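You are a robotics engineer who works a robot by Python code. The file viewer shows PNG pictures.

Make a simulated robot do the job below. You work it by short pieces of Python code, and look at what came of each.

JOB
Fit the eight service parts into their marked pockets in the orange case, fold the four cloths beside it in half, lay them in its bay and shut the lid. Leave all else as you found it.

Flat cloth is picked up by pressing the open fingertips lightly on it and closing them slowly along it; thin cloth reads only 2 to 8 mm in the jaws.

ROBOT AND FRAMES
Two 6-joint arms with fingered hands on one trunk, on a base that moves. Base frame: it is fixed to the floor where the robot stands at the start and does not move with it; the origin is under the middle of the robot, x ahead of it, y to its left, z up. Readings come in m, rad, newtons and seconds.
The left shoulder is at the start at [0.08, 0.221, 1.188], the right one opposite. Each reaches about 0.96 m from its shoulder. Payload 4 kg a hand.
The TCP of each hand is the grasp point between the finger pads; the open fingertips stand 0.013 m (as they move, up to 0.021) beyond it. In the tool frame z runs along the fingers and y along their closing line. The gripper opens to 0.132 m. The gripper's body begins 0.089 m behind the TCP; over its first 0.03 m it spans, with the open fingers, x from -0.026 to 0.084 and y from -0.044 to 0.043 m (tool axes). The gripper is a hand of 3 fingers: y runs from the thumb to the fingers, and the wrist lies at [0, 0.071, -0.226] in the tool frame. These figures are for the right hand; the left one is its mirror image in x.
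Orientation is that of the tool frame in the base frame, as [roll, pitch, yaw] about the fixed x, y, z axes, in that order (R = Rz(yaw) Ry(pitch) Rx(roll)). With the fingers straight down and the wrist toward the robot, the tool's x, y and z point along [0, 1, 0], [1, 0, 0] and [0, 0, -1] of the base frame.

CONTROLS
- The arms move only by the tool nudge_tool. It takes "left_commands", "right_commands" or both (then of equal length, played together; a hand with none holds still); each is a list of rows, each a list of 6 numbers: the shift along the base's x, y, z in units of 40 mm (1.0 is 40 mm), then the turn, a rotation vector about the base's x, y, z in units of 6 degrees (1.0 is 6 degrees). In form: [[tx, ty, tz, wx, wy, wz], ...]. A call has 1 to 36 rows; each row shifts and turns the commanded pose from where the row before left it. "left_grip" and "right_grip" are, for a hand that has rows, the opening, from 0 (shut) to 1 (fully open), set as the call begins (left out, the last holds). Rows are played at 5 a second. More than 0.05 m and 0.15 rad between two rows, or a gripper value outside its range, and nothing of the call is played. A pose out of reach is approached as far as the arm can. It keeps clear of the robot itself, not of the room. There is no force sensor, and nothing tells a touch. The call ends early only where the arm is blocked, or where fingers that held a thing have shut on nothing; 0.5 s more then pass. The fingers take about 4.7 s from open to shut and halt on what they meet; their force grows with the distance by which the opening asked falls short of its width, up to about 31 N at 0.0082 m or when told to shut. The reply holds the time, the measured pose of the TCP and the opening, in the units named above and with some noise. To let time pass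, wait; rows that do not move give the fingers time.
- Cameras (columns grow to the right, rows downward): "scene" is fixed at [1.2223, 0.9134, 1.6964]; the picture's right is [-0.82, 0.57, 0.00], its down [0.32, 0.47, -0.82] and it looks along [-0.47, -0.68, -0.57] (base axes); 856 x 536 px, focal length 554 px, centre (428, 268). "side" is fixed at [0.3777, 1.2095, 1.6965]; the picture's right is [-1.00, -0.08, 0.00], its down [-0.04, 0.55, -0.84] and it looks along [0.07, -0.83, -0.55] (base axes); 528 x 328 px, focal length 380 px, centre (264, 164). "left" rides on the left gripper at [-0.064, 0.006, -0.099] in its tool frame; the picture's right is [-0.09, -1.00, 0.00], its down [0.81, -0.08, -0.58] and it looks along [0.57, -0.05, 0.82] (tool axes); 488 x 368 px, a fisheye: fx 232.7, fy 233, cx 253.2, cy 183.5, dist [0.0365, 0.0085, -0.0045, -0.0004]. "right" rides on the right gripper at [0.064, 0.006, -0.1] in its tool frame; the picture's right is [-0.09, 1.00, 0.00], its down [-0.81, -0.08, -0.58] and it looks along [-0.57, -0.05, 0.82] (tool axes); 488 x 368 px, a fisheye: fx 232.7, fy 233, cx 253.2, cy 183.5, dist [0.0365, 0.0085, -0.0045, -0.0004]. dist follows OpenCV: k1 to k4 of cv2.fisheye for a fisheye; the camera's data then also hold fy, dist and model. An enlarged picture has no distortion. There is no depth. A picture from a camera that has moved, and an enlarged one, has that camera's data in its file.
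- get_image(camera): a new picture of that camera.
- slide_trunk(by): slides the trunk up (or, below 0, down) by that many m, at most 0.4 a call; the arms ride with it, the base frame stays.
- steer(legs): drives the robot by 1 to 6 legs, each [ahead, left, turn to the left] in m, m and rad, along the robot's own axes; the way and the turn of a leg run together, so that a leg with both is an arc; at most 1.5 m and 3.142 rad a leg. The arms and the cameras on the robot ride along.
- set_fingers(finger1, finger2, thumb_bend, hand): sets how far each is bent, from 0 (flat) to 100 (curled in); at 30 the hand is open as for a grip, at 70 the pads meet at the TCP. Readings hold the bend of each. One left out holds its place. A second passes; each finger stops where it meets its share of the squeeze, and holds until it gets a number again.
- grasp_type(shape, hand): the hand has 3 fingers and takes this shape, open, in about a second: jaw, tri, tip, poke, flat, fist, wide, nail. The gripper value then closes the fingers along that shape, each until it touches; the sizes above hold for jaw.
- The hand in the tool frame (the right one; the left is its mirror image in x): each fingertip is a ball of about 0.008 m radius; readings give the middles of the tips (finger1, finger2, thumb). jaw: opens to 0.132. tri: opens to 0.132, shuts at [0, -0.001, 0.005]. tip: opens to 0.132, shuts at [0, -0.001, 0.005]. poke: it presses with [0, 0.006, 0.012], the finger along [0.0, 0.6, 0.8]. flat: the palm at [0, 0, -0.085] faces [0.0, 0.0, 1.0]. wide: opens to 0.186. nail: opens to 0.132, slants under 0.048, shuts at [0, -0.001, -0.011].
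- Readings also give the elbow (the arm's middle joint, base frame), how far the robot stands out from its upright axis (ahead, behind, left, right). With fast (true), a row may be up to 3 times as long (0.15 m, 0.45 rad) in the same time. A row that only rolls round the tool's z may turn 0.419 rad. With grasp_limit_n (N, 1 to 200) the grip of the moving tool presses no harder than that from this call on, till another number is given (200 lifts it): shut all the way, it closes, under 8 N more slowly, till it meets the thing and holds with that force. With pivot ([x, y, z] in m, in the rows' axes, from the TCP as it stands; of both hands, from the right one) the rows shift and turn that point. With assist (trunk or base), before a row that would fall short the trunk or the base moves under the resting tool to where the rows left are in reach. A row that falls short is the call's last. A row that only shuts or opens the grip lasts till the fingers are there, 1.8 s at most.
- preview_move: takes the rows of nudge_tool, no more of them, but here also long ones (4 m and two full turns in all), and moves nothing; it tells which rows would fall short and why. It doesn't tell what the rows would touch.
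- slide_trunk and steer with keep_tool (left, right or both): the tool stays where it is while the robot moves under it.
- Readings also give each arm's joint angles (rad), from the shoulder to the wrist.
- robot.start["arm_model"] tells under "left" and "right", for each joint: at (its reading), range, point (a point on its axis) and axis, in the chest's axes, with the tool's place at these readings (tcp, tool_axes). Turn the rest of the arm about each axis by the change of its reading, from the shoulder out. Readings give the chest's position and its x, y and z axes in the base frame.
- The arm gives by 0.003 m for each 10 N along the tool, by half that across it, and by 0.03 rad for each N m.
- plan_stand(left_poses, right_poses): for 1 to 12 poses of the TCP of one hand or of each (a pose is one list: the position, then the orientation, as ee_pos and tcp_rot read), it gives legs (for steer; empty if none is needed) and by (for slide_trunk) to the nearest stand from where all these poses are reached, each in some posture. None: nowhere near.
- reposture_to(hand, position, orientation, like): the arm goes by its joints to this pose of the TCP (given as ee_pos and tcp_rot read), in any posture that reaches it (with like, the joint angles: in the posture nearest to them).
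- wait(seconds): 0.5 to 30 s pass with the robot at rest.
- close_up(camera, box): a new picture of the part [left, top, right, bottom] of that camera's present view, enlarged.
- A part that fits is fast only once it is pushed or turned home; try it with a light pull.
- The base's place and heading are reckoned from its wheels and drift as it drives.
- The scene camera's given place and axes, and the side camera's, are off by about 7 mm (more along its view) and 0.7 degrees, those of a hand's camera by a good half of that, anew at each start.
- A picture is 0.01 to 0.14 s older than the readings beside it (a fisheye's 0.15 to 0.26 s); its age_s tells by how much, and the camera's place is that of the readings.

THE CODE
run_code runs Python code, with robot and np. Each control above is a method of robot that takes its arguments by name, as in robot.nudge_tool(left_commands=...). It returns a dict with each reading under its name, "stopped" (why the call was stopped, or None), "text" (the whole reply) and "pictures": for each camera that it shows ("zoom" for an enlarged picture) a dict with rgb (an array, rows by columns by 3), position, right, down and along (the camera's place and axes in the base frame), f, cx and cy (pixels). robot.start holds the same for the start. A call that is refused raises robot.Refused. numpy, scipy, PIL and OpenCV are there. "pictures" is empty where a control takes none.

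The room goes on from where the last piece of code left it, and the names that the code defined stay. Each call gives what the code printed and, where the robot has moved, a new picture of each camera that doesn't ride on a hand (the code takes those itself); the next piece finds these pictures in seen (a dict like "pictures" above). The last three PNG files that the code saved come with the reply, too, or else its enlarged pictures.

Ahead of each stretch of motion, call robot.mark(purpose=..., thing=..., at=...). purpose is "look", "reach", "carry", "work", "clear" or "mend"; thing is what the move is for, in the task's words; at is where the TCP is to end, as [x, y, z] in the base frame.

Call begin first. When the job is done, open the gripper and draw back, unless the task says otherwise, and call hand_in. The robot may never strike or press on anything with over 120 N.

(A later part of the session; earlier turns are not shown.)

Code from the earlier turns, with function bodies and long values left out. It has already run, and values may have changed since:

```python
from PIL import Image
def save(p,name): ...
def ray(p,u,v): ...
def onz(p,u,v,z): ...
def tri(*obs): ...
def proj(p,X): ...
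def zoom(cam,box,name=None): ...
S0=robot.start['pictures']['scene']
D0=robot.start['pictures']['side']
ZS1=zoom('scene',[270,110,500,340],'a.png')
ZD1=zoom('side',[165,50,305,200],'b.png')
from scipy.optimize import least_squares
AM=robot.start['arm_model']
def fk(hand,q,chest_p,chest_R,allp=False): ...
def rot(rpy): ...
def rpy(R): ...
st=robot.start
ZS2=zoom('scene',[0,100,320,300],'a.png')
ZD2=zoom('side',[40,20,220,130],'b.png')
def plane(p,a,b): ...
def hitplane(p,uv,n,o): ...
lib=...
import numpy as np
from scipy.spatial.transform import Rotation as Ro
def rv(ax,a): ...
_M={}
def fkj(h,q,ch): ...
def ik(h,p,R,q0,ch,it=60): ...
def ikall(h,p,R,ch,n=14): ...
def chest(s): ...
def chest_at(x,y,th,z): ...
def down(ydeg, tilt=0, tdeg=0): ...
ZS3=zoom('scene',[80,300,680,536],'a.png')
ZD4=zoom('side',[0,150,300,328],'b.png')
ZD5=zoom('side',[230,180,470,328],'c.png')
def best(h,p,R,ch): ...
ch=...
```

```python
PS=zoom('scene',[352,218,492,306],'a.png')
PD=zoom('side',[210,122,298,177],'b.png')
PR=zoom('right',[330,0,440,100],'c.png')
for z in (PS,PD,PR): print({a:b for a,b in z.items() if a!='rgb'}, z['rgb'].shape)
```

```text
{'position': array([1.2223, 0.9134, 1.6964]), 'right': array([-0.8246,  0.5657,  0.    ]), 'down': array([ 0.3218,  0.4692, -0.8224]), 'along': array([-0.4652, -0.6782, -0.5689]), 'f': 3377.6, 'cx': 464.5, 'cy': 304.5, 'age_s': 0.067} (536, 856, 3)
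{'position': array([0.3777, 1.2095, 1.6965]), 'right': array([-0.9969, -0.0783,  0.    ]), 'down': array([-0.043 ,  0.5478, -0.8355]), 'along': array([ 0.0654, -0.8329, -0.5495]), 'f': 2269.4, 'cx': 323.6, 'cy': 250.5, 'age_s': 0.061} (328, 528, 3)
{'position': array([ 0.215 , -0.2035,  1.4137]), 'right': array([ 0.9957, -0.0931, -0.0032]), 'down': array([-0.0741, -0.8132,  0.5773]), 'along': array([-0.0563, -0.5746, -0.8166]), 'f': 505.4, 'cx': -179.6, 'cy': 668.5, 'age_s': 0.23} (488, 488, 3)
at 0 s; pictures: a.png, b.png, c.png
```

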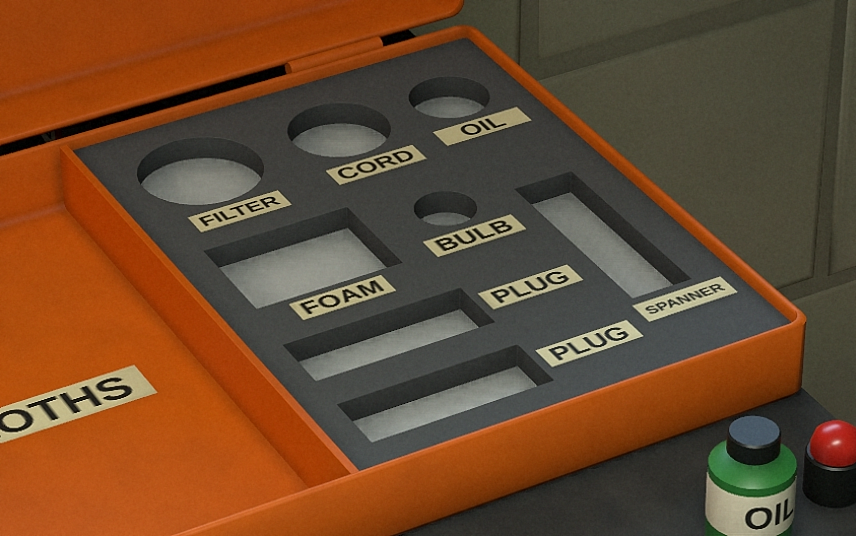

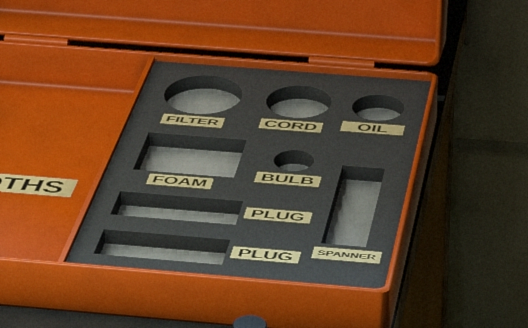

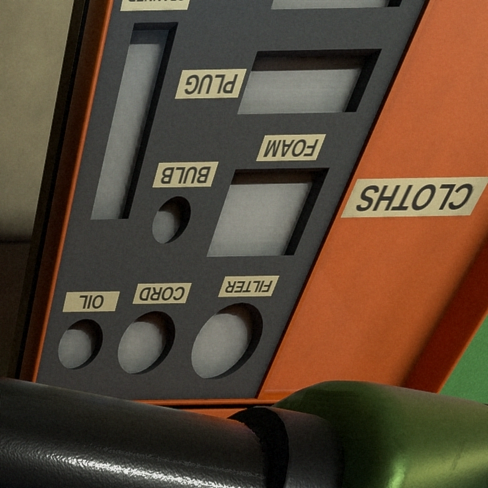

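```python
from scipy.ndimage import map_coordinates, gaussian_filter
def edge_pts(img,a,b,w=4,sign=0,n=20,t0=0.12,t1=0.88):
    a=np.array(a,float);b=np.array(b,float);d=(b-a)/np.linalg.norm(b-a);nn=np.array([-d[1],d[0]])
    s=np.arange(-w,w+.01,.25);out=[]
    for t in np.linspace(t0,t1,n):
        c=a+(b-a)*t;P=c+s[:,None]*nn
        v=sum(map_coordinates(img,[P[:,1]+k*d[1]-.5,P[:,0]+k*d[0]-.5],order=1,mode='nearest') for k in (-1,0,1))
        g=np.gradient(v);g=np.abs(g) if sign==0 else g*sign
        i=int(np.argmax(g));lo=max(0,i-4);hi=min(len(s),i+5);ww=np.clip(g[lo:hi]-0.4*g[i],0,None)
        out.append(c+nn*((s[lo:hi]*ww).sum()/(ww.sum()+1e-9)))
    return np.array(out)
def fitline(P):
    for k in range(3):
        m=P.mean(0);d=np.linalg.svd(P-m)[2][0];n=np.array([-d[1],d[0]]);e=np.abs((P-m)@n)
        P=P[e<max(0.3,2.5*np.median(e))]
    return np.r_[n,-n@m]
def quad(p,C,w=4,img=None,inside=1):
    if img is None: img=gaussian_filter(p['rgb'].astype(float)@[.5,.5,0],0.7)
    C=np.array(C,float)
    for it in range(2):
        L=[];cen=C.mean(0)
        for i in range(4):
            a,b=C[i],C[(i+1)%4];d=b-a;sg=np.sign(np.array([-d[1],d[0]])@(cen-a))*inside
            L.append(fitline(edge_pts(img,a,b,w if it==0 else 2,sg)))
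        C=np.array([(lambda x:x[:2]/x[2])(np.cross(L[i-1],L[i])) for i in range(4)])
    return C
# label corners: text top-left, top-right, bottom-right, bottom-left
LS={'FILTER':[(187,216),(281,190),(291,205),(198,233)],'CORD':[(326,170),(415,144),(426,159),(338,185)],'OIL':[(433,131),(518,107),(531,121),(446,146)],'BULB':[(423,241),(513,213),(526,228),(436,257)],'FOAM':[(289,303),(381,275),(395,291),(302,320)],'PLUG1':[(478,293),(568,264),(583,280),(492,309)],'PLUG2':[(535,350),(627,320),(643,336),(550,367)],'SPAN':[(632,306),(720,277),(737,292),(648,322)]}
LD={'FILTER':[(164,113),(226,116),(223,128),(160,126)],'CORD':[(261,118),(324,122),(321,133),(258,130)],'OIL':[(342,121),(405,124),(403,136),(340,133)],'BULB':[(257,172),(321,175),(319,188),(254,184)],'FOAM':[(150,173),(214,177),(210,190),(146,186)],'PLUG1':[(247,207),(313,211),(310,223),(244,220)],'PLUG2':[(234,247),(301,251),(298,264),(230,260)],'SPAN':[(314,247),(382,251),(380,264),(311,260)]}
LR={'FILTER':[(272,296),(218,297),(225,277),(280,275)],'CORD':[(186,303),(133,304),(137,284),(192,283)],'OIL':[(115,311),(63,312),(66,292),(119,291)],'BULB':[(212,186),(153,187),(158,164),(218,162)],'FOAM':[(317,160),(256,161),(265,136),(326,134)],'PLUG1':[(239,97),(175,98),(182,71),(247,69)]}
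OBS=[]  # (cam, stand, pic, name, u, v, sigma px)
def addobs(cam,stand,p,name,u,v,sg=1.0): OBS.append((cam,stand,{k:w for k,w in p.items() if k!='rgb'},name,float(u),float(v),sg))
for cam,p,L in (('scene',PS,LS),('side',PD,LD),('right',PR,LR)):
    for n,C in L.items():
        Q=quad(p,C,3)
        if np.abs(Q-C).max()>3: print(cam,n,Q-C)
        for i in range(4): addobs(cam,0,p,n+str(i),*Q[i],0.5)
def tips(s,h):
    return np.array(s[h+'_ee_pos'])+np.array(s[h+'_fingertips'])@rot(s[h+'_tcp_rot']).T
from PIL import ImageDraw
def mark(p,X,col=(255,0,255),r=None,im=None):
    im=im or Image.fromarray(p['rgb']);d=ImageDraw.Draw(im)
    for x,uv in zip(np.atleast_2d(X),proj(p,X)):
        rr=2 if r is None else r*p['f']/np.linalg.norm(x-p['position'])
        d.ellipse([uv[0]-rr-.5,uv[1]-rr-.5,uv[0]+rr-.5,uv[1]+rr-.5],outline=col)
    return im
def zoomat(cam,X,half,name=None,p0=None):
    p0=p0 or {'scene':S0,'side':D0}[cam];uv=proj(p0,X).mean(0);H,W=p0['rgb'].shape[:2]
    hx=half;hy=half*H/W;u=np.clip(uv[0],hx,W-hx);v=np.clip(uv[1],hy,H-hy)
    return zoom(cam,[u-hx,v-hy,u+hx,v+hy],name)
TL=tips(st,'left');TR=tips(st,'right')
F1=zoomat('scene',TL,72);F2=zoomat('side',TL,44);F3=zoomat('scene',TR,72);F4=zoomat('side',TR,44)
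mark(F1,TL,r=.008).save('a.png');mark(F3,TR,r=.008).save('b.png')
im=Image.new('RGB',(528,656));im.paste(mark(F2,TL,r=.008),(0,0));im.paste(mark(F4,TR,r=.008),(0,328));im.save('c.png')
print(proj(F1,TL),proj(F3,TR),proj(F2,TL),proj(F4,TR))
r=robot.get_image(camera='left');print(r.keys())
```

```text
scene FILTER [[ 0.6546  1.5385]
 [-3.2544  0.2794]
 [ 1.0184 -0.2993]
 [ 3.2339 -0.7605]]
[[311.6272 286.3326]
 [358.6804 329.4889]
 [613.7796 239.0422]] [[363.8618 294.0708]
 [330.5565 282.8663]
 [600.2165 235.883 ]] [[186.4422 115.6805]
 [173.846  146.7555]
 [432.6003 234.1216]] [[189.751  171.7808]
 [188.5054 162.0601]
 [429.0113 168.6991]]
dict_keys(['stopped', 'text', 'taken', 'pictures'])
at 0 s; pictures: a.png, b.png, c.png
```

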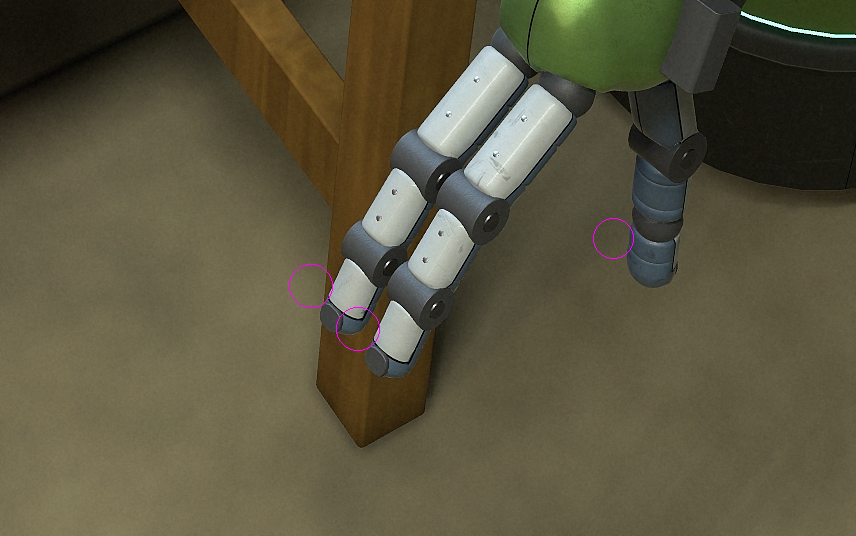

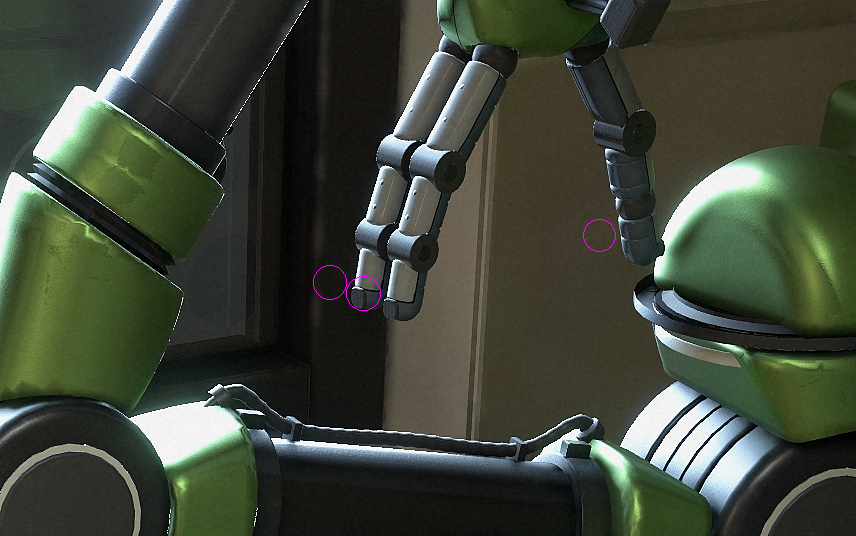

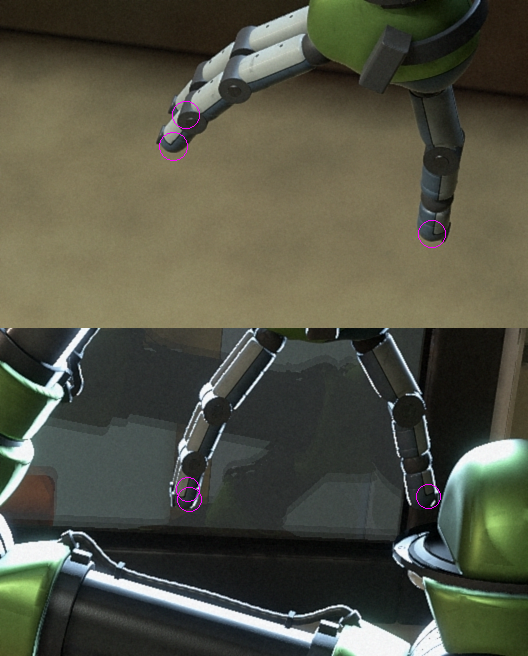

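```python
KNOWN={}
def addknown(cam,stand,p,X,u,v,sg):
    n='k%d'%len(KNOWN);KNOWN[n]=(stand,np.array(X));addobs(cam,stand,p,n,u,v,sg)
for X,uv in zip(TL,[(344,311),(391,355),(651,265)]): addknown('scene',0,F1,X,*uv,4)
for X,uv in zip(TR,[(403,303),(367,293),(640,248)]): addknown('scene',0,F3,X,*uv,4)
addknown('side',0,F2,TL[1],174,139,3);addknown('side',0,F2,TL[2],433,227,3)
addknown('side',0,F4,TR[0],187,168,3);addknown('side',0,F4,TR[2],425,165,3)
for n,a,b in [('j1',(632,326),(431,236)),('j2',(153,442),(191,220)),('j3',(410,382),(311,229))]:
    addobs('scene',0,ZS2,n,*a,3);addobs('side',0,ZD2,n,*b,2)
for n,a,b in [('latchL',(312,37),(262,15)),('latchR',(378,26),(301,16))]:
    addobs('scene',0,ZS1,n,*a,1.5);addobs('side',0,ZD1,n,*b,1.5)
Qa=quad(ZS1,[(263,173),(446,131),(451,170),(269,213)],3,gaussian_filter(ZS1['rgb'][...,1].astype(float),.7));Qb=quad(ZD1,[(226,85),(340,91),(339,117),(227,110)],3,gaussian_filter(ZD1['rgb'][...,1].astype(float),.7))
for i in range(4): addobs('scene',0,ZS1,'lid%d'%i,*Qa[i],.5);addobs('side',0,ZD1,'lid%d'%i,*Qb[i],.5)
for n,a,b in [('yFL',(31,474),(48,78)),('pFR',(417,323),(273,102)),('pFL',(249,385),(164,89)),('yFR',(234,393),(153,88)),('tblFL',(21,498),(36,86))]:
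    addobs('scene',0,ZS3,n,*a,1.5);addobs('side',0,ZD4,n,*b,1.5)
CAL={c:np.zeros(6) for c in ('scene','side','left','right')};DRIFT={0:np.zeros(3)};PIV={0:np.zeros(3)}
LM={}
def stand_T(s,dr=None):
    d=DRIFT[s] if dr is None else dr;R=rv([0,0,1],d[2]);return R,PIV[s]-R@PIV[s]+[d[0],d[1],0]
def fix(p,cam,stand=None,c=None,dr=None):
    stand=STAND if stand is None else stand
    c=CAL[cam] if c is None else c
    B=np.stack([p['right'],p['down'],p['along']],1);U,_,Vt=np.linalg.svd(B);B=U@Vt
    pos=np.array(p['position'])+B@c[:3];B=B@Ro.from_rotvec(c[3:]).as_matrix()
    if cam in('left','right'):
        R,t=stand_T(stand,dr);pos=R@pos+t;B=R@B
    q=dict(p);q.update(position=pos,right=B[:,0],down=B[:,1],along=B[:,2]);return q
STAND=0
def BA(verbose=True):
    cams=list(CAL);stands=[s for s in DRIFT if s!=0]
    cnt={}
    for o in OBS: cnt[o[3]]=cnt.get(o[3],0)+1
    names=[n for n in cnt if n not in KNOWN and cnt[n]>1]
    for n in names:
        if n not in LM: LM[n]=tri(*[(fix(o[2],o[0],o[1]),o[4],o[5]) for o in OBS if o[3]==n])[0]
    groups={}
    for o in OBS:
        if o[3] in KNOWN or o[3] in names: groups.setdefault((o[0],o[1],tuple(o[2]['position']),tuple(o[2]['along']),o[2]['f'],o[2]['cx'],o[2]['cy']),[]).append(o)
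    poses=sorted({k[2:4] for k in groups if k[0] in('left','right')});ni={n:i for i,n in enumerate(names)}
    a=6*len(cams);b=a+3*len(stands);c_=b+6*len(poses)
    x0=np.r_[np.concatenate([CAL[c] for c in cams]),np.array([DRIFT[s] for s in stands]).ravel(),np.zeros(6*len(poses)),np.concatenate([LM[n] for n in names])]
    fl=[ni[n] for n in names if n[:-1] in LS]
    def res(x,det=False):
        C={c:x[6*i:6*i+6] for i,c in enumerate(cams)};D={s:x[a+3*i:a+3*i+3] for i,s in enumerate(stands)};D[0]=np.zeros(3)
        PE=x[b:c_].reshape(-1,6);X=x[c_:].reshape(-1,3);out=[]
        for k,g in groups.items():
            cc=C[k[0]]+(PE[poses.index(k[2:4])] if k[0] in('left','right') else 0)
            p=fix(g[0][2],k[0],k[1],cc,D[k[1]]);P=[]
            for o in g:
                if o[3] in KNOWN:
                    s,Y=KNOWN[o[3]];R,t=stand_T(s,D[s]);P.append(R@Y+t)
                else:P.append(X[ni[o[3]]])
            e=(proj(p,P)-np.array([o[4:6] for o in g]))/np.array([o[6] for o in g])[:,None];out.append(e.ravel())
            if det: print(k[0],k[1],len(g),'rms %.2f'%np.sqrt((e**2).mean()),[(o[3],np.round(ee,1).tolist()) for o,ee in zip(g,e) if np.abs(ee).max()>3.5])
        for c in cams:
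            out.append(C[c]/(np.array([.005,.005,.01,.008,.008,.008]) if c in('scene','side') else np.array([.003,.003,.005,.005,.005,.005])))
        for s in stands: out.append(D[s]/[.02,.02,.03])
        out.append((PE/[.0006,.0006,.0006,.002,.002,.002]).ravel())
        out.append((X[fl,2]-X[fl,2].mean())/0.0003)
        return np.concatenate(out)
    s=least_squares(res,x0,x_scale=0.005,loss='soft_l1',f_scale=2.0,max_nfev=25);x=s.x
    for i,c in enumerate(cams):CAL[c]=x[6*i:6*i+6].copy()
    for i,s_ in enumerate(stands):DRIFT[s_]=x[a+3*i:a+3*i+3].copy()
    for n,i in ni.items():LM[n]=x[c_+3*i:c_+3*i+3].copy()
    if verbose:
        res(x,True);sd=np.sqrt(np.diag(np.linalg.inv(s.jac.T@s.jac)))
        for i,c in enumerate(cams):print(c,CAL[c],'+-',sd[6*i:6*i+6])
        print('drift',DRIFT,'sd lm',sd[c_:c_+3]);print('pose err',np.abs(x[b:c_].reshape(-1,6)).max(0))
import time;t=time.time();BA();print(time.time()-t)
for n in LM: print(n,LM[n])
```

```text
scene 0 32 rms 0.26 []
side 0 32 rms 0.94 [('PLUG23', [5.8, 0.6])]
right 0 24 rms 0.15 []
scene 0 3 rms 2.83 [('k0', [-3.8, 0.8]), ('k1', [-3.7, 0.8]), ('k2', [-4.3, 0.5])]
scene 0 3 rms 2.84 [('k3', [-4.2, -0.1]), ('k4', [-3.6, -0.4]), ('k5', [-4.1, -0.8])]
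side 0 2 rms 0.85 []
side 0 2 rms 0.43 []
scene 0 3 rms 0.66 []
side 0 3 rms 0.62 []
scene 0 6 rms 0.66 []
side 0 6 rms 0.77 []
scene 0 5 rms 0.32 []
side 0 5 rms 0.44 []
scene [-0.001  -0.0005  0.0086  0.0038 -0.0045 -0.0029] +- [0.0032 0.0027 0.0018 0.0018 0.0024 0.0015]
side [-0.0059  0.003  -0.0037 -0.0002  0.0039  0.0008] +- [0.0036 0.0027 0.0019 0.0018 0.0025 0.0013]
left [-0. -0. -0. -0.  0. -0.] +- [0.003 0.003 0.005 0.005 0.005 0.005]
right [ 0.003  -0.0103  0.0018  0.002   0.0033 -0.0021] +- [0.0019 0.0035 0.0029 0.0039 0.0036 0.0031]
drift {0: array([0., 0., 0.])} sd lm [0.0011 0.0033 0.0019]
pose err [0.0001 0.0002 0.     0.0004 0.0011 0.0005]
2.514732599258423
FILTER0 [ 0.6066 -0.2187  0.8645]
FILTER1 [ 0.5611 -0.2153  0.8645]
FILTER2 [ 0.5621 -0.2013  0.8645]
FILTER3 [ 0.6077 -0.2048  0.8644]
CORD0 [ 0.5344 -0.2171  0.8646]
CORD1 [ 0.4888 -0.2139  0.8645]
CORD2 [ 0.4899 -0.1999  0.8645]
CORD3 [ 0.5354 -0.2032  0.8645]
OIL0 [ 0.4748 -0.2176  0.8646]
OIL1 [ 0.4293 -0.2143  0.8646]
OIL2 [ 0.4304 -0.2003  0.8645]
OIL3 [ 0.4759 -0.2037  0.8645]
BULB0 [ 0.5302 -0.1426  0.8645]
BULB1 [ 0.4847 -0.1391  0.8645]
BULB2 [ 0.4858 -0.1252  0.8645]
BULB3 [ 0.5313 -0.1286  0.8645]
FOAM0 [ 0.6052 -0.1343  0.8645]
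FOAM1 [ 0.5597 -0.131   0.8645]
FOAM2 [ 0.5608 -0.117   0.8644]
FOAM3 [ 0.6063 -0.1204  0.8645]
PLUG10 [ 0.5329 -0.0952  0.8645]
PLUG11 [ 0.4874 -0.0917  0.8646]
PLUG12 [ 0.4885 -0.0778  0.8645]
PLUG13 [ 0.534  -0.0812  0.8645]
PLUG20 [ 0.5365 -0.0463  0.8643]
PLUG21 [ 0.491  -0.0429  0.8643]
PLUG22 [ 0.4916 -0.0296  0.8638]
PLUG23 [ 0.5361 -0.0344  0.8626]
SPAN0 [ 0.4828 -0.05    0.8645]
SPAN1 [ 0.4372 -0.0466  0.8644]
SPAN2 [ 0.4383 -0.0327  0.8644]
SPAN3 [ 0.4831 -0.0371  0.8636]
j1 [ 0.9002 -0.5152  0.9201]
j2 [ 1.3403 -0.5582  0.9167]
j3 [ 1.1177 -0.538   0.9155]
latchL [ 0.6343 -0.3818  1.1829]
latchR [ 0.5571 -0.3702  1.1843]
lid0 [ 0.7124 -0.3845  1.0361]
lid1 [ 0.4755 -0.3674  1.0359]
lid2 [ 0.4765 -0.358   0.9875]
lid3 [ 0.713  -0.3758  0.9873]
yFL [1.3653 0.1206 0.8317]
pFR [0.8567 0.1663 0.8306]
pFL [1.1005 0.1375 0.8298]
yFR [1.1219 0.1416 0.8332]
tblFL [1.3814 0.1421 0.8248]
at 0 s; pictures: none, as the robot has not moved
```

```python
OBS[:]=[o for o in OBS if not(o[0]=='side' and o[3] in('PLUG23','SPAN3','PLUG22'))]
for k in range(4): BA(False)
BA()
print(LM['FILTER0'],LM['SPAN2'],LM['yFL'],LM['pFR'],LM['pFL'],LM['yFR'],LM['tblFL'],[LM['lid%d'%i] for i in range(4)])
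```

```text
scene 0 29 rms 0.17 []
side 0 29 rms 0.31 []
right 0 24 rms 0.10 []
scene 0 3 rms 0.27 []
scene 0 3 rms 0.33 []
side 0 2 rms 0.29 []
side 0 2 rms 0.28 []
scene 0 3 rms 0.12 []
side 0 3 rms 0.14 []
scene 0 6 rms 0.23 []
side 0 6 rms 0.43 []
scene 0 5 rms 0.11 []
side 0 5 rms 0.18 []
scene [-0.001  -0.002   0.005   0.0027 -0.0096 -0.0029] +- [0.0027 0.0026 0.0017 0.0017 0.0021 0.0011]
side [-0.0028  0.0041 -0.0029  0.0008  0.0029  0.0014] +- [0.0029 0.0027 0.0018 0.0017 0.002  0.0012]
left [-0.  0.  0.  0.  0. -0.] +- [0.003 0.003 0.005 0.005 0.005 0.005]
right [ 0.0019 -0.0011  0.0087 -0.0028  0.0025 -0.0031] +- [0.0018 0.0022 0.0026 0.0037 0.0034 0.0028]
drift {0: array([0., 0., 0.])} sd lm [0.0009 0.0017 0.0012]
pose err [0.0001 0.     0.0001 0.0004 0.0004 0.0005]
[ 0.6076 -0.2335  0.8568] [ 0.4374 -0.0451  0.8568] [1.3747 0.1094 0.8224] [0.8592 0.1547 0.8212] [1.106  0.1263 0.8208] [1.1277 0.1304 0.8241] [1.3909 0.1313 0.8154] [array([ 0.7143, -0.4034,  1.0294]), array([ 0.4746, -0.3864,  1.0289]), array([ 0.4757, -0.3769,  0.9799]), array([ 0.715 , -0.3946,  0.98  ])]
at 0 s; pictures: none, as the robot has not moved
```

```python
ZF=np.mean([LM[n+str(i)][2] for n in LS for i in range(2)]);print('ZF',ZF)
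ps=fix(PS,'scene');pd=fix(PD,'side');pr=fix(PR,'right')
def rect(P):
    P=np.array(P);c=P.mean(0);e1=(P[1]-P[0]+P[2]-P[3])/2;e2=(P[3]-P[0]+P[2]-P[1])/2
    return 'c %s  a %.4f @%.1f  b %.4f @%.1f'%(c,np.linalg.norm(e1),np.degrees(np.arctan2(e1[1],e1[0])),np.linalg.norm(e2),np.degrees(np.arctan2(e2[1],e2[0])))
def circ(P):
    P=np.array(P)[:,:2];s=np.linalg.lstsq(np.c_[2*P,np.ones(len(P))],(P**2).sum(1),rcond=None)[0];r=np.sqrt(s[2]+s[0]**2+s[1]**2)
    return s[:2],2*r,np.std(np.linalg.norm(P-s[:2],axis=1))
for n,C in {'FOAM':[(204,251),(348,208),(402,264),(255,309)],'PLUG1':[(283,344),(461,288),(495,321),(315,381)],'PLUG2':[(338,405),(519,345),(554,380),(372,442)],'SPAN':[(516,189),(571,171),(690,280),(633,298)]}.items():
    print(n,rect([onz(ps,*c,ZF) for c in C]))
for n,C in {'FOAM':[(295,254),(206,257),(235,170),(328,168)],'PLUG1':[(361,112),(236,114),(257,51),(378,50)],'SPAN':[(128,218),(91,219),(133,24),(176,23)]}.items():
    print(n,'R',rect([onz(pr,*c,ZF) for c in C]))
for n,C in {'FILTER':[(137,172),(200,137),(264,170),(200,206)],'CORD':[(288,130),(339,103),(391,130),(340,157)],'OIL':[(409,98),(449,77),(490,98),(450,119)],'BULB':[(414,209),(445,191),(477,209),(446,226)]}.items():
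    print(n,circ([onz(ps,*c,ZF) for c in C]))
print('pocket floor',tri((ps,347,227),(pd,241,153)),tri((ps,570,191),(pd,382,183)))
zs1=fix(ZS1,'scene');zd1=fix(ZD1,'side')
for n,a,b in [('hinge L',(281,328),(203,171)),('hinge L2',(321,317),(230,173)),('hinge R',(461,277),(320,179)),('hingeR2',(495,267),(348,181)),('lid tl',(188,86),(187,26)),('lid tr',(505,26),(376,35)),('FL',(343,483),(143,246)),('FR',(657,374),(353,263)),('BL',(245,342),(189,172)),('BR',(530,262),(369,183))]:
    print(n,tri((zs1,*a),(zd1,*b)))
for n in ('j1','j2','j3','latchL','latchR'):print(n,LM[n])
QS=zoom('scene',[368,272,512,384],'a.png');QD=zoom('side',[156,166,280,206],'b.png');QS2=zoom('scene',[400,270,540,358],'c.png')
```

```text
ZF 0.8568299779268285
FOAM c [ 0.5815 -0.1761  0.8568]  a 0.0727 @175.0  b 0.0525 @84.9
PLUG1 c [ 0.5814 -0.1047  0.8568]  a 0.0881 @175.6  b 0.0303 @85.3
PLUG2 c [ 0.5851 -0.0544  0.8568]  a 0.0879 @175.7  b 0.0298 @85.7
SPAN c [ 0.4595 -0.1171  0.8568]  a 0.0297 @175.8  b 0.1030 @85.3
FOAM R c [ 0.5801 -0.1771  0.8568]  a 0.0729 @176.1  b 0.0525 @86.7
PLUG1 R c [ 0.5808 -0.1052  0.8568]  a 0.0892 @175.3  b 0.0308 @90.9
SPAN R c [ 0.4583 -0.1177  0.8568]  a 0.0299 @175.9  b 0.1023 @86.3
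FILTER (array([ 0.5828, -0.2645]), np.float64(0.059589536468681696), np.float64(0.00030438140710092247))
CORD (array([ 0.5098, -0.2592]), np.float64(0.04883324810591559), np.float64(1.4262810761659521e-05))
OIL (array([ 0.4505, -0.2542]), np.float64(0.03903270357076501), np.float64(4.391022860922029e-05))
BULB (array([ 0.5063, -0.1738]), np.float64(0.029125478229383127), np.float64(0.00016179708346976735))
pocket floor (array([ 0.5461, -0.1952,  0.849 ]), [0.0005647523451514492, 0.0005647523451514549]) (array([ 0.4419, -0.1659,  0.8464]), [0.0007116303421411704, 0.0007116303421410959])
hinge L (array([ 0.7545, -0.3051,  0.8792]), [0.001944363099429744, 0.0019443630994296927])
hinge L2 (array([ 0.6996, -0.3135,  0.8714]), [0.00119082166651381, 0.0011908216665139435])
hinge R (array([ 0.5096, -0.3046,  0.8689]), [0.00046236136530486427, 0.0004623613653048152])
hingeR2 (array([ 0.452 , -0.3157,  0.86  ]), [6.971095647953061e-05, 6.971095647941489e-05])
lid tl (array([ 0.7852, -0.4056,  1.1517]), [0.0003896243569181584, 0.0003896243569183147])
lid tr (array([ 0.4045, -0.358 ,  1.1577]), [0.0012314684217334833, 0.0012314684217335718])
FL (array([ 0.8138, -0.0365,  0.8605]), [0.0007902693219765081, 0.0007902693219766881])
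FR (array([ 0.4269, -0.0141,  0.8573]), [0.0013096997249765511, 0.0013096997249764219])
BL (array([ 0.7914, -0.33  ,  0.861 ]), [0.0008851327477234782, 0.0008851327477235712])
BR (array([ 0.4082, -0.3005,  0.863 ]), [0.002237687475284681, 0.0022376874752848015])
j1 [ 0.9059 -0.5485  0.9061]
j2 [ 1.3548 -0.5931  0.9022]
j3 [ 1.1274 -0.5715  0.9015]
latchL [ 0.6327 -0.408   1.1753]
latchR [ 0.554  -0.3969  1.1763]
at 0 s; pictures: a.png, b.png, c.png
```

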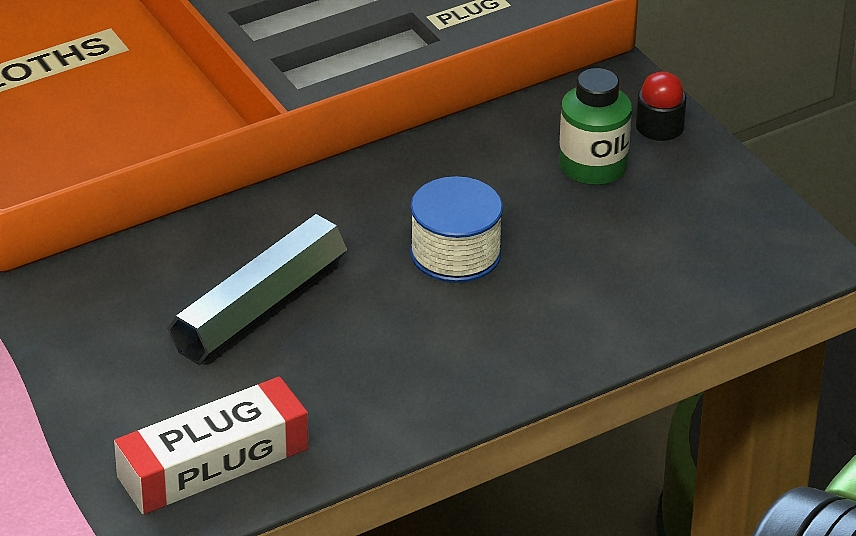

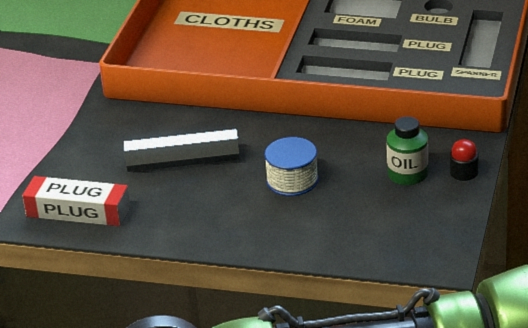

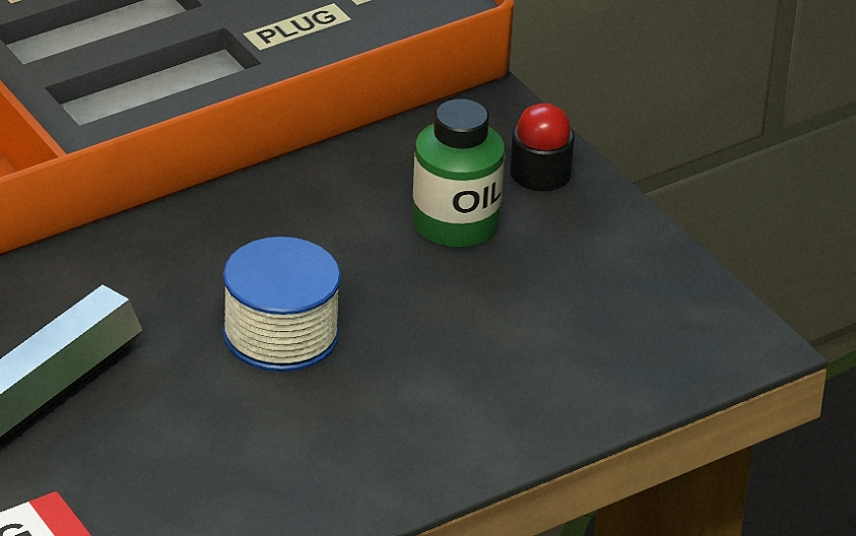

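```python
qs=fix(QS,'scene');qd=fix(QD,'side');qs2=fix(QS2,'scene')
pl=[tri((qs,*a),(qd,*b)) for a,b in [((114,440),(33,177)),((281,376),(127,184)),((308,413),(118,205)),((141,479),(23,197)),((145,514),(26,218)),((308,448),(120,225))]]
for x in pl:print(x)
zt=np.mean([x[0][2] for x in pl[:4]]);print('plug',rect([onz(qs,*c,zt) for c in [(114,440),(281,376),(308,413),(141,479)]]))
sp=[tri((qs,*a),(qd,*b)) for a,b in [((177,316),(124,141)),((318,214),(237,129)),((336,226),(238,139)),((196,329),(124,152))]]
for x in sp:print(x)
zt=np.mean([x[0][2] for x in sp]);print('span',rect([onz(qs,*c,zt) for c in [(177,316),(318,214),(336,226),(196,329)]]))
x=tri((qs2,282,274),(qd,291,152));print('cord',x,circ([onz(qs2,*c,x[0][2]) for c in [(223.5,274),(282,236),(340.5,274),(282,312)]]), onz(qs2,282,370,0.815))
x=tri((qs2,462,113),(qd,407,123.5));print('oilcap',x,circ([onz(qs2,*c,x[0][2]) for c in [(436,113),(462,99),(488,113),(462,128)]]))
x=tri((qs2,544,127),(qd,464,152));print('bulb',x)
print('case bottom FR',tri((qs2,509,76),(qd,503,131)),'tblFR',tri((qs2,827,366),(fix(D0,'side'),274,219.5)))
for z in (0.812,0.816,0.82):
    print(z,'oil',circ([onz(qs2,*c,z) for c in [(414,221),(456,246),(499,221)]]),'bulb',circ([onz(qs2,*c,z) for c in [(511,171),(540,190),(571,171)]]),'cord',circ([onz(qs2,*c,z) for c in [(224,333),(282,370),(339,333)]]))
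```

```text
(array([0.8335, 0.121 , 0.8459]), [0.00024949471842078473, 0.00024949471842082213])
(array([0.749 , 0.1281, 0.8475]), [0.0006411827424946364, 0.0006411827424946995])
(array([0.7506, 0.1537, 0.8448]), [0.000377489973953965, 0.0003774899739539734])
(array([0.8347, 0.1472, 0.844 ]), [0.00011364167693623088, 0.00011364167693623087])
(array([0.8346, 0.1487, 0.8228]), [0.0004901170076591087, 0.0004901170076592406])
(array([0.7512, 0.1541, 0.8234]), [0.0003954666173239667, 0.0003954666173239218])
plug c [0.792  0.1377 0.8455]  a 0.0847 @175.5  b 0.0280 @84.9
(array([0.7676, 0.0648, 0.8467]), [0.00043528570155732226, 0.00043528570155707436])
(array([0.6704, 0.0386, 0.8466]), [0.00037346721574247325, 0.00037346721574253006])
(array([0.6673, 0.0504, 0.8447]), [0.0001768034625908124, 0.00017680346259064993])
(array([0.7644, 0.0772, 0.8449]), [0.0004787535957825767, 0.00047875359578272405])
span c [0.7175 0.0578 0.8457]  a 0.1005 @-164.9  b 0.0132 @101.2
cord (array([0.6142, 0.0792, 0.8536]), [0.000380630384340283, 0.00038063038434025723]) (array([0.6143, 0.0794]), np.float64(0.046276157327761754), np.float64(0.00024116613690431193)) [0.6212 0.0902 0.815 ]
oilcap (array([0.513 , 0.0621, 0.8784]), [0.00035015680245528236, 0.0003501568024552834]) (array([0.5128, 0.0618]), np.float64(0.020376943576354875), np.float64(0.00033878266716676507))
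bulb (array([0.4633, 0.0564, 0.8465]), [0.0006396820785164226, 0.0006396820785165906])
case bottom FR (array([ 0.4321, -0.0047,  0.8256]), [0.0011530815872620446, 0.0011530815872620621]) tblFR (array([0.4207, 0.1912, 0.7893]), [0.0021369835612965625, 0.0021369835612966796])
0.812 oil (array([0.5031, 0.0504]), np.float64(0.035689169728910994), np.float64(2.931619032967129e-15)) bulb (array([0.453 , 0.0448]), np.float64(0.025650339049870963), np.float64(3.704064011474788e-15)) cord (array([0.6059, 0.0685]), np.float64(0.04619993235104115), np.float64(2.1778152677587405e-15))
0.816 oil (array([0.5063, 0.0542]), np.float64(0.03552752873743958), np.float64(7.011745709218942e-16)) bulb (array([0.4565, 0.0487]), np.float64(0.025534165256314936), np.float64(5.305815593193265e-16)) cord (array([0.6087, 0.0723]), np.float64(0.045990686719155675), np.float64(3.0903522993508556e-15))
0.82 oil (array([0.5096, 0.0581]), np.float64(0.03536588774596038), np.float64(1.177204704455405e-15)) bulb (array([0.4599, 0.0526]), np.float64(0.025417991462771627), np.float64(1.4305323983433536e-15)) cord (array([0.6115, 0.0761]), np.float64(0.04578144108730672), np.float64(3.006434770957554e-15))
at 0 s; pictures: none, as the robot has not moved
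```

```python
from scipy.spatial.transform import Slerp
from scipy.interpolate import CubicSpline, PchipInterpolator
ZT=0.8225
CY=np.radians(-4.5);CR=rv([0,0,1],CY);CC=np.array([0.610,-0.170,0])
TY=np.radians(-5.6);TRm=rv([0,0,1],TY)
HINGE=CC+CR@[0,-0.148,0.866]
LIDA=102.5
def sdbox(P,c,R,hs):
    d=np.abs((P-c)@R)-hs;return np.linalg.norm(np.maximum(d,0),axis=1)+np.minimum(d.max(1),0)
def lidR(a): return CR@rv([1,0,0],np.radians(a))   # columns: along hinge, along lid, lid's outward normal
W0=np.array([0.906,-0.5485,0])
def env(P,lida=None):
    a=LIDA if lida is None else lida;LRm=lidR(a)
    return {'table':sdbox(P,W0+TRm@[-0.03,0.365,ZT-0.02],TRm,np.array([0.48,0.365,0.02])),
     'table2':sdbox(P,W0+TRm@[1.0,0.39,ZT-0.02],TRm,np.array([0.55,0.39,0.03])),
     'case':sdbox(P,CC+[0,0,0.842],CR,np.array([.193,.146,.02])),
     'lid':sdbox(P,HINGE+LRm@[0,0.151,0.02],LRm,np.array([.193,.147,.02])),
     'wall':sdbox(P,W0+TRm@[0,-0.2,0.56],TRm,np.array([3,0.2,0.56])),
     'sill':sdbox(P,W0+TRm@[0,-0.06,1.10],TRm,np.array([0.88,0.10,0.02])),
     'window':sdbox(P,W0+TRm@[0,-0.29,1.5],TRm,np.array([3,0.2,1.5])),
     'wallR':sdbox(P,W0+TRm@[-1.82,-0.2,1.5],TRm,np.array([1,0.2,1.5]))}
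def spheres(h,q,ch,gap=0.06):
    p,R,pts,_=fkj(h,q,ch);sx=1 if h=='right' else -1;g=gap/2+.008
    T=[([0,0,-0.115],.046,'palm'),([0,0.026,-0.172],.046,'flange'),([0,.071,-.226],.062,'wrist'),([sx*.068,.006,-.108],.022,'cam'),([sx*.05,.01,-.135],.025,'cam')]
    for x in(-.012,.012):T+=[([x,g,.008],.009,'tip'),([x,g+.008,-.02],.012,'fing'),([x,max(g*.6+.022,.04),-.05],.014,'fing'),([x,.032,-.08],.014,'fing')]
    T+=[([0,-g,.008],.009,'tip'),([0,-g-.008,-.02],.012,'fing'),([0,-max(g*.6+.025,.043),-.05],.014,'fing'),([0,-.034,-.08],.014,'fing')]
    C=[p+R@t[0] for t in T];r=[t[1] for t in T];nm=[t[2] for t in T]
    for s in np.linspace(0,1,5)[:-1]:C.append(pts[4]+(pts[5]-pts[4])*s);r.append(.047);nm.append('fore')
    C.append(pts[3]);r.append(.072);nm.append('elbow')
    for s in (.25,.5,.75):C.append(pts[1]+(pts[3]-pts[1])*s);r.append(.052);nm.append('upper')
    return np.array(C),np.array(r),nm
def clear(h,q,ch,gap=0.06,lida=None,skip=()):
    C,r,nm=spheres(h,q,ch,gap);out={}
    for k,d in env(C,lida).items():
        d=d-r
        for i,n in enumerate(nm):
            if (n,k) in skip or (n in('tip','fing') and k in('table','case') and 'low' not in skip): d[i]=9
        i=np.argmin(d);out[k]=(d[i],nm[i])
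    return out
def qmargin(h,q):
    rg=_M[h][5];m=np.minimum(q-rg[:,0],rg[:,1]-q);m[2]=9;return m.min(),int(m.argmin())+1
def ikn(h,p,R,ch):
    s=[q for q in ikall(h,p,R,ch,12) if q[5]<0 and abs(q[4])<1.7]
    return s[0] if s else None
tasks=[('left',(0.792,0.138,0.85),85.5),('left',(0.581,-0.105,0.875),85.5),('left',(0.585,-0.054,0.875),85.5),('left',(0.614,0.079,0.85),95),('left',(0.51,-0.259,0.88),85),('left',(0.513,0.062,0.87),95),('left',(0.45,-0.254,0.89),85),('left',(0.463,0.056,0.85),95),('left',(0.506,-0.174,0.88),85),
('left',(0.7175,0.058,0.845),105),('left',(0.459,-0.117,0.87),-4.5),('left',(0.459,-0.117,0.90),-4.5),('right',(0.7175,0.058,0.845),105),('right',(0.459,-0.117,0.87),175.5)]
for bx,cz in [(0.07,1.40),(0.08,1.43),(0.07,1.5)]:
    ch=chest_at(bx,0,0,cz);print(bx,cz)
    for h,p,yd in tasks:
        q=ikn(h,p,down(yd),ch)
        if q is None: print('  ',h,p,yd,None);continue
        c=clear(h,q,ch);k=min(c,key=lambda k:c[k][0])
        print('  ',h,p,yd,np.round(q,2),'m %.2f j%d'%qmargin(h,q),k,'%.3f %s'%c[k])
```

```text
0.07 1.4
   left (0.792, 0.138, 0.85) 85.5 None
   left (0.581, -0.105, 0.875) 85.5 [-0.53  0.35  0.    1.45  0.62 -1.47  2.06] m 0.54 j6 case 0.082 palm
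   left (0.585, -0.054, 0.875) 85.5 [-0.44  0.29  0.    1.53  0.65 -1.54  2.  ] m 0.46 j6 case 0.082 palm
   left (0.614, 0.079, 0.85) 95 [-0.15  0.22  0.    1.55  0.67 -1.58  1.89] m 0.43 j6 table 0.097 palm
   left (0.51, -0.259, 0.88) 85 [-0.84  0.47  0.    1.27  0.52 -1.26  2.29] m 0.71 j7 lid 0.001 fing
   left (0.513, 0.062, 0.87) 95 [-0.24 -0.02  0.    1.91  0.65 -1.61  2.02] m 0.40 j6 case 0.099 palm
   left (0.45, -0.254, 0.89) 85 [-0.92  0.36  0.    1.48  0.46 -1.31  2.41] m 0.59 j7 lid 0.003 fing
   left (0.463, 0.056, 0.85) 95 [-0.3  -0.16  0.    1.98  0.64 -1.53  2.03] m 0.47 j6 case 0.077 palm
   left (0.506, -0.174, 0.88) 85 [-0.73  0.29  0.    1.54  0.55 -1.4   2.24] m 0.61 j6 lid 0.083 fing
   left (0.7175, 0.058, 0.845) 105 [-0.17  0.5   0.    1.12  0.64 -1.34  1.94] m 0.67 j6 case 0.087 palm
   left (0.459, -0.117, 0.87) -4.5 None
   left (0.459, -0.117, 0.9) -4.5 None
   right (0.7175, 0.058, 0.845) 105 None
   right (0.459, -0.117, 0.87) 175.5 [-0.43 -0.31  0.    2.17 -0.34 -1.26 -2.63] m 0.37 j7 case 0.077 palm
0.08 1.43
   left (0.792, 0.138, 0.85) 85.5 None
   left (0.581, -0.105, 0.875) 85.5 [-0.54  0.31  0.    1.41  0.62 -1.4   2.03] m 0.60 j6 case 0.082 palm
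   left (0.585, -0.054, 0.875) 85.5 [-0.44  0.26  0.    1.49  0.65 -1.48  1.97] m 0.53 j6 case 0.082 palm
   left (0.614, 0.079, 0.85) 95 [-0.16  0.19  0.    1.51  0.68 -1.51  1.84] m 0.49 j6 table 0.097 palm
   left (0.51, -0.259, 0.88) 85 [-0.86  0.45  0.    1.22  0.52 -1.19  2.26] m 0.74 j7 lid 0.001 fing
   left (0.513, 0.062, 0.87) 95 [-0.25 -0.06  0.    1.86  0.65 -1.54  1.98] m 0.47 j6 case 0.099 palm
   left (0.45, -0.254, 0.89) 85 [-0.94  0.33  0.    1.43  0.47 -1.23  2.39] m 0.61 j7 lid 0.003 fing
   left (0.463, 0.056, 0.85) 95 [-0.31 -0.19  0.    1.93  0.64 -1.46  1.99] m 0.55 j6 case 0.077 palm
   left (0.506, -0.174, 0.88) 85 [-0.75  0.26  0.    1.49  0.55 -1.33  2.21] m 0.68 j6 lid 0.083 fing
   left (0.7175, 0.058, 0.845) 105 [-0.17  0.47  0.    1.08  0.65 -1.28  1.9 ] m 0.73 j6 case 0.087 palm
   left (0.459, -0.117, 0.87) -4.5 None
   left (0.459, -0.117, 0.9) -4.5 None
   right (0.7175, 0.058, 0.845) 105 None
   right (0.459, -0.117, 0.87) 175.5 [-0.45 -0.34  0.    2.11 -0.36 -1.17 -2.58] m 0.43 j7 case 0.077 palm
0.07 1.5
   left (0.792, 0.138, 0.85) 85.5 None
   left (0.581, -0.105, 0.875) 85.5 [-0.53  0.36  0.    1.14  0.66 -1.23  1.88] m 0.78 j6 case 0.082 palm
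   left (0.585, -0.054, 0.875) 85.5 [-0.44  0.29  0.    1.24  0.67 -1.31  1.82] m 0.70 j6 case 0.082 palm
   left (0.614, 0.079, 0.85) 95 [-0.16  0.24  0.    1.24  0.7  -1.34  1.7 ] m 0.66 j6 table 0.097 palm
   left (0.51, -0.259, 0.88) 85 [-0.84  0.51  0.    0.92  0.59 -1.    2.11] m 0.89 j4 lid 0.001 fing
   left (0.513, 0.062, 0.87) 95 [-0.24 -0.04  0.    1.63  0.67 -1.38  1.85] m 0.63 j6 case 0.099 palm
   left (0.45, -0.254, 0.89) 85 [-0.93  0.35  0.    1.19  0.52 -1.05  2.26] m 0.74 j7 lid 0.003 fing
   left (0.463, 0.056, 0.85) 95 [-0.3  -0.16  0.    1.69  0.67 -1.3   1.85] m 0.71 j6 case 0.077 palm
   left (0.506, -0.174, 0.88) 85 [-0.73  0.29  0.    1.25  0.6  -1.15  2.08] m 0.85 j6 lid 0.083 fing
   left (0.7175, 0.058, 0.845) 105 [-0.17  0.6   0.    0.65  0.74 -1.05  1.69] m 0.62 j4 case 0.087 palm
   left (0.459, -0.117, 0.87) -4.5 None
   left (0.459, -0.117, 0.9) -4.5 None
   right (0.7175, 0.058, 0.845) 105 None
   right (0.459, -0.117, 0.87) 175.5 [-0.43 -0.32  0.    1.89 -0.39 -0.98 -2.51] m 0.49 j7 case 0.077 palm
at 0 s; pictures: none, as the robot has not moved
```

```python
_env0=env
def env(P,lida=None):
    e=_env0(P,lida);a=LIDA if lida is None else lida;LRm=lidR(a)
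    e['lid']=np.maximum(e['lid'],-sdbox(P,HINGE+LRm@[0,0.151,0.0],LRm,np.array([.189,.143,.036])))
    return e
def ikq(h,p,R,ch):
    # normal branch, seeded by geometry
    sh=ch[0]+ch[1]@[0.076,0.221 if h=='left' else -0.221,0];w=np.array(p)+R@[0,.071,-.226];d=ch[1].T@(w-sh);a=np.arctan2(d[1],d[0]);sg=1 if h=='left' else -1
    y=ch[1].T@R[:,1];rel=(np.arctan2(y[1],y[0])-a+np.pi)%(2*np.pi)-np.pi
    for q5 in (0.6*np.sin(rel)*sg,0,-0.6*np.sin(rel)*sg):
        q,e=ik(h,np.array(p,float),R,[a*sg,0.4,0,1.4,q5,-1.4,rel*sg],ch)
        if e<5e-4 and q[5]<0: return q
    return None
def show(h,p,R,ch,**k):
    q=ikq(h,p,R,ch)
    if q is None: return 'none'
    c=clear(h,q,ch,**k);kk=min(c,key=lambda k:c[k][0])
    return '%s m%.2f j%d %s %.3f %s'%(np.round(q,2).tolist(),*qmargin(h,q),kk,*c[kk])
T2=[('left',(0.792,0.138,0.842),85.5),('left',(0.463,0.056,0.85),105),('left',(0.7175,0.058,0.845),105),('left',(0.459,-0.117,0.87),-4.5),('left',(0.459,-0.117,0.90),-4.5),('left',(0.7175,0.058,0.845),285),('left',(0.459,-0.117,0.87),175.5),('right',(0.7175,0.058,0.845),105),('right',(0.459,-0.117,0.89),175.5)]
for bx,by in [(0.07,0),(0.1,0),(0.1,0.06),(0.1,-0.05)]:
  for cz in (1.3,1.36,1.42,1.48,1.54):
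    ch=chest_at(bx,by,0,cz);o=[]
    for h,p,yd in T2:
        q=ikq(h,p,down(yd),ch);o.append('   -     ' if q is None else '%.2f/%.2f'%(q[3],-q[5]))
    print(bx,by,cz,' | '.join(o))
```

```text
0.07 0 1.3 0.82/1.67 | 2.24/1.69 | 1.38/1.57 |    -      |    -      |    -      | 1.98/1.65 | 0.81/1.83 | 2.44/1.64
0.07 0 1.36 0.56/1.51 | 2.11/1.53 | 1.24/1.44 |    -      |    -      | 0.77/1.94 | 1.87/1.50 | 0.54/1.66 | 2.32/1.44
0.07 0 1.42    -      | 1.96/1.38 | 1.06/1.29 |    -      |    -      | 0.32/1.68 | 1.74/1.35 |    -      | 2.17/1.26
0.07 0 1.48    -      | 1.78/1.23 | 0.79/1.12 |    -      |    -      |    -      | 1.57/1.21 |    -      | 2.01/1.09
0.07 0 1.54    -      | 1.58/1.09 |    -      | 0.91/1.89 | 1.05/1.99 |    -      | 1.37/1.05 |    -      | 1.83/0.93
0.1 0 1.3 1.04/1.75 | 2.31/1.67 | 1.51/1.60 |    -      |    -      |    -      | 2.03/1.69 | 1.00/1.91 | 2.50/1.64
0.1 0 1.36 0.86/1.61 | 2.18/1.50 | 1.38/1.47 |    -      |    -      |    -      | 1.92/1.54 | 0.82/1.77 | 2.38/1.44
0.1 0 1.42 0.55/1.43 | 2.02/1.35 | 1.21/1.33 |    -      |    -      | 0.74/1.86 | 1.79/1.39 | 0.46/1.56 | 2.23/1.25
0.1 0 1.48    -      | 1.85/1.20 | 0.98/1.18 |    -      |    -      |    -      | 1.62/1.24 |    -      | 2.06/1.09
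0.1 0 1.54    -      | 1.65/1.06 | 0.62/0.98 | 1.03/1.91 | 1.16/2.00 |    -      | 1.42/1.10 |    -      | 1.88/0.93
0.1 0.06 1.3 1.02/1.68 | 2.24/1.60 | 1.45/1.52 |    -      |    -      |    -      | 1.86/1.68 | 1.19/1.92 | 2.55/1.57
0.1 0.06 1.36 0.83/1.54 | 2.12/1.43 | 1.32/1.39 |    -      |    -      | 0.79/2.01 | 1.76/1.54 | 1.04/1.80 | 2.42/1.36
0.1 0.06 1.42 0.48/1.34 | 1.97/1.27 | 1.14/1.25 |    -      |    -      | 0.40/1.76 | 1.62/1.40 | 0.81/1.64 | 2.27/1.16
0.1 0.06 1.48    -      | 1.79/1.11 | 0.90/1.08 | 1.06/1.98 |    -      |    -      | 1.45/1.26 | 0.26/1.36 | 2.10/0.99
0.1 0.06 1.54    -      | 1.59/0.96 | 0.43/0.85 | 0.76/1.78 | 0.93/1.89 |    -      | 1.24/1.11 |    -      | 1.91/0.83
0.1 -0.05 1.3 1.04/1.80 | 2.34/1.75 | 1.53/1.66 |    -      |    -      |    -      | 2.16/1.68 | 0.77/1.87 | 2.43/1.70
0.1 -0.05 1.36 0.85/1.66 | 2.21/1.59 | 1.41/1.53 |    -      |    -      |    -      | 2.05/1.52 | 0.47/1.68 | 2.32/1.51
0.1 -0.05 1.42 0.53/1.47 | 2.05/1.44 | 1.24/1.40 |    -      |    -      | 0.88/1.87 | 1.91/1.36 |    -      | 2.17/1.34
0.1 -0.05 1.48    -      | 1.88/1.30 | 1.02/1.25 |    -      |    -      | 0.50/1.64 | 1.74/1.21 |    -      | 2.01/1.18
0.1 -0.05 1.54    -      | 1.68/1.17 | 0.68/1.06 | 1.19/1.98 |    -      |    -      | 1.55/1.06 |    -      | 1.83/1.03
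at 0 s; pictures: none, as the robot has not moved
```

```python
S=st
def upd(r):
    global S
    S=r
    if r.get('stopped'): print('STOPPED:',r['stopped'])
    return r
robot.mark(purpose='reach',thing='plug box',at=[0.792,0.138,0.845])
upd(robot.steer(legs=[[0.08,0,0]]));print(S['text'])
upd(robot.slide_trunk(by=0.18));print(S['text'])
```

```text
t: 2.0
left_ee_pos: [0.7713, 0.4413, 0.6569]
left_tcp_rot: [2.67, -0.165, 1.609]
left_finger_gap: 0.1318
left_shape: jaw
left_bend: [30.0, 30.0, 30.0]
left_fingertips: [[-0.0121, 0.0737, 0.0052], [0.012, 0.074, 0.0048], [0.0001, -0.0749, 0.0041]]
left_joint angles: [0.311, 0.632, 0.0, 0.995, -0.222, -1.798, -0.283]
left_elbow: [0.403, 0.297, 0.908]
right_ee_pos: [0.2915, -0.2686, 1.3139]
right_tcp_rot: [-3.138, 0.0, 1.569]
right_finger_gap: 0.132
right_shape: jaw
right_bend: [30.0, 30.0, 24.0]
right_fingertips: [[0.0125, 0.074, 0.0046], [-0.0118, 0.0737, 0.005], [0.0003, -0.0761, 0.0041]]
right_joint angles: [0.236, 1.613, 0.0, 2.159, 0.155, 1.824, -0.141]
right_elbow: [0.524, -0.309, 1.241]
trunk travel left (down, up): [-0.44, 0.4]
robot x, y, heading: [0.0839, 0.0004, 0.0]
stands out: [0.77, 0.29, 0.46, 0.37]
chest position: [0.086, -0.0001, 1.1876]
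chest axes: [[1.0, -0.0021, -0.0031], [0.0021, 1.0, -0.0002], [0.0031, 0.0002, 1.0]]
STOPPED: the arm was blocked (arm near the robot's body); the commanded pose is now the measured one
t: 3.1
left_ee_pos: [0.7715, 0.4411, 0.6682]
left_tcp_rot: [2.67, -0.165, 1.609]
left_finger_gap: 0.1318
left_shape: jaw
left_bend: [30.0, 30.0, 30.0]
left_fingertips: [[-0.0121, 0.0737, 0.0052], [0.012, 0.074, 0.0048], [0.0001, -0.0749, 0.0041]]
left_joint angles: [0.311, 0.632, 0.0, 0.995, -0.22, -1.796, -0.283]
left_elbow: [0.403, 0.297, 0.92]
right_ee_pos: [0.2934, -0.2685, 1.3258]
right_tcp_rot: [-3.136, 0.0, 1.569]
right_finger_gap: 0.132
right_shape: jaw
right_bend: [30.0, 30.0, 24.0]
right_fingertips: [[0.0125, 0.074, 0.0046], [-0.0118, 0.0737, 0.005], [-0.0008, -0.075, 0.0041]]
right_joint angles: [0.234, 1.611, 0.0, 2.159, 0.155, 1.826, -0.141]
right_elbow: [0.525, -0.309, 1.253]
right hand out of reach, approached as far as the arm can: row 1 (row 1: the arm would meet the robot's body; short by 0.042 m and 0.0 rad)
trunk travel left (down, up): [-0.452, 0.388]
robot x, y, heading: [0.0839, 0.0004, 0.0]
stands out: [0.77, 0.29, 0.46, 0.37]
chest position: [0.0871, -0.0001, 1.2001]
chest axes: [[1.0, -0.0021, -0.004], [0.0021, 1.0, -0.0001], [0.004, 0.0001, 1.0]]
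stopped: the arm was blocked (arm near the robot's body); the commanded pose is now the measured one
at 3 s; pictures: scene, side
```

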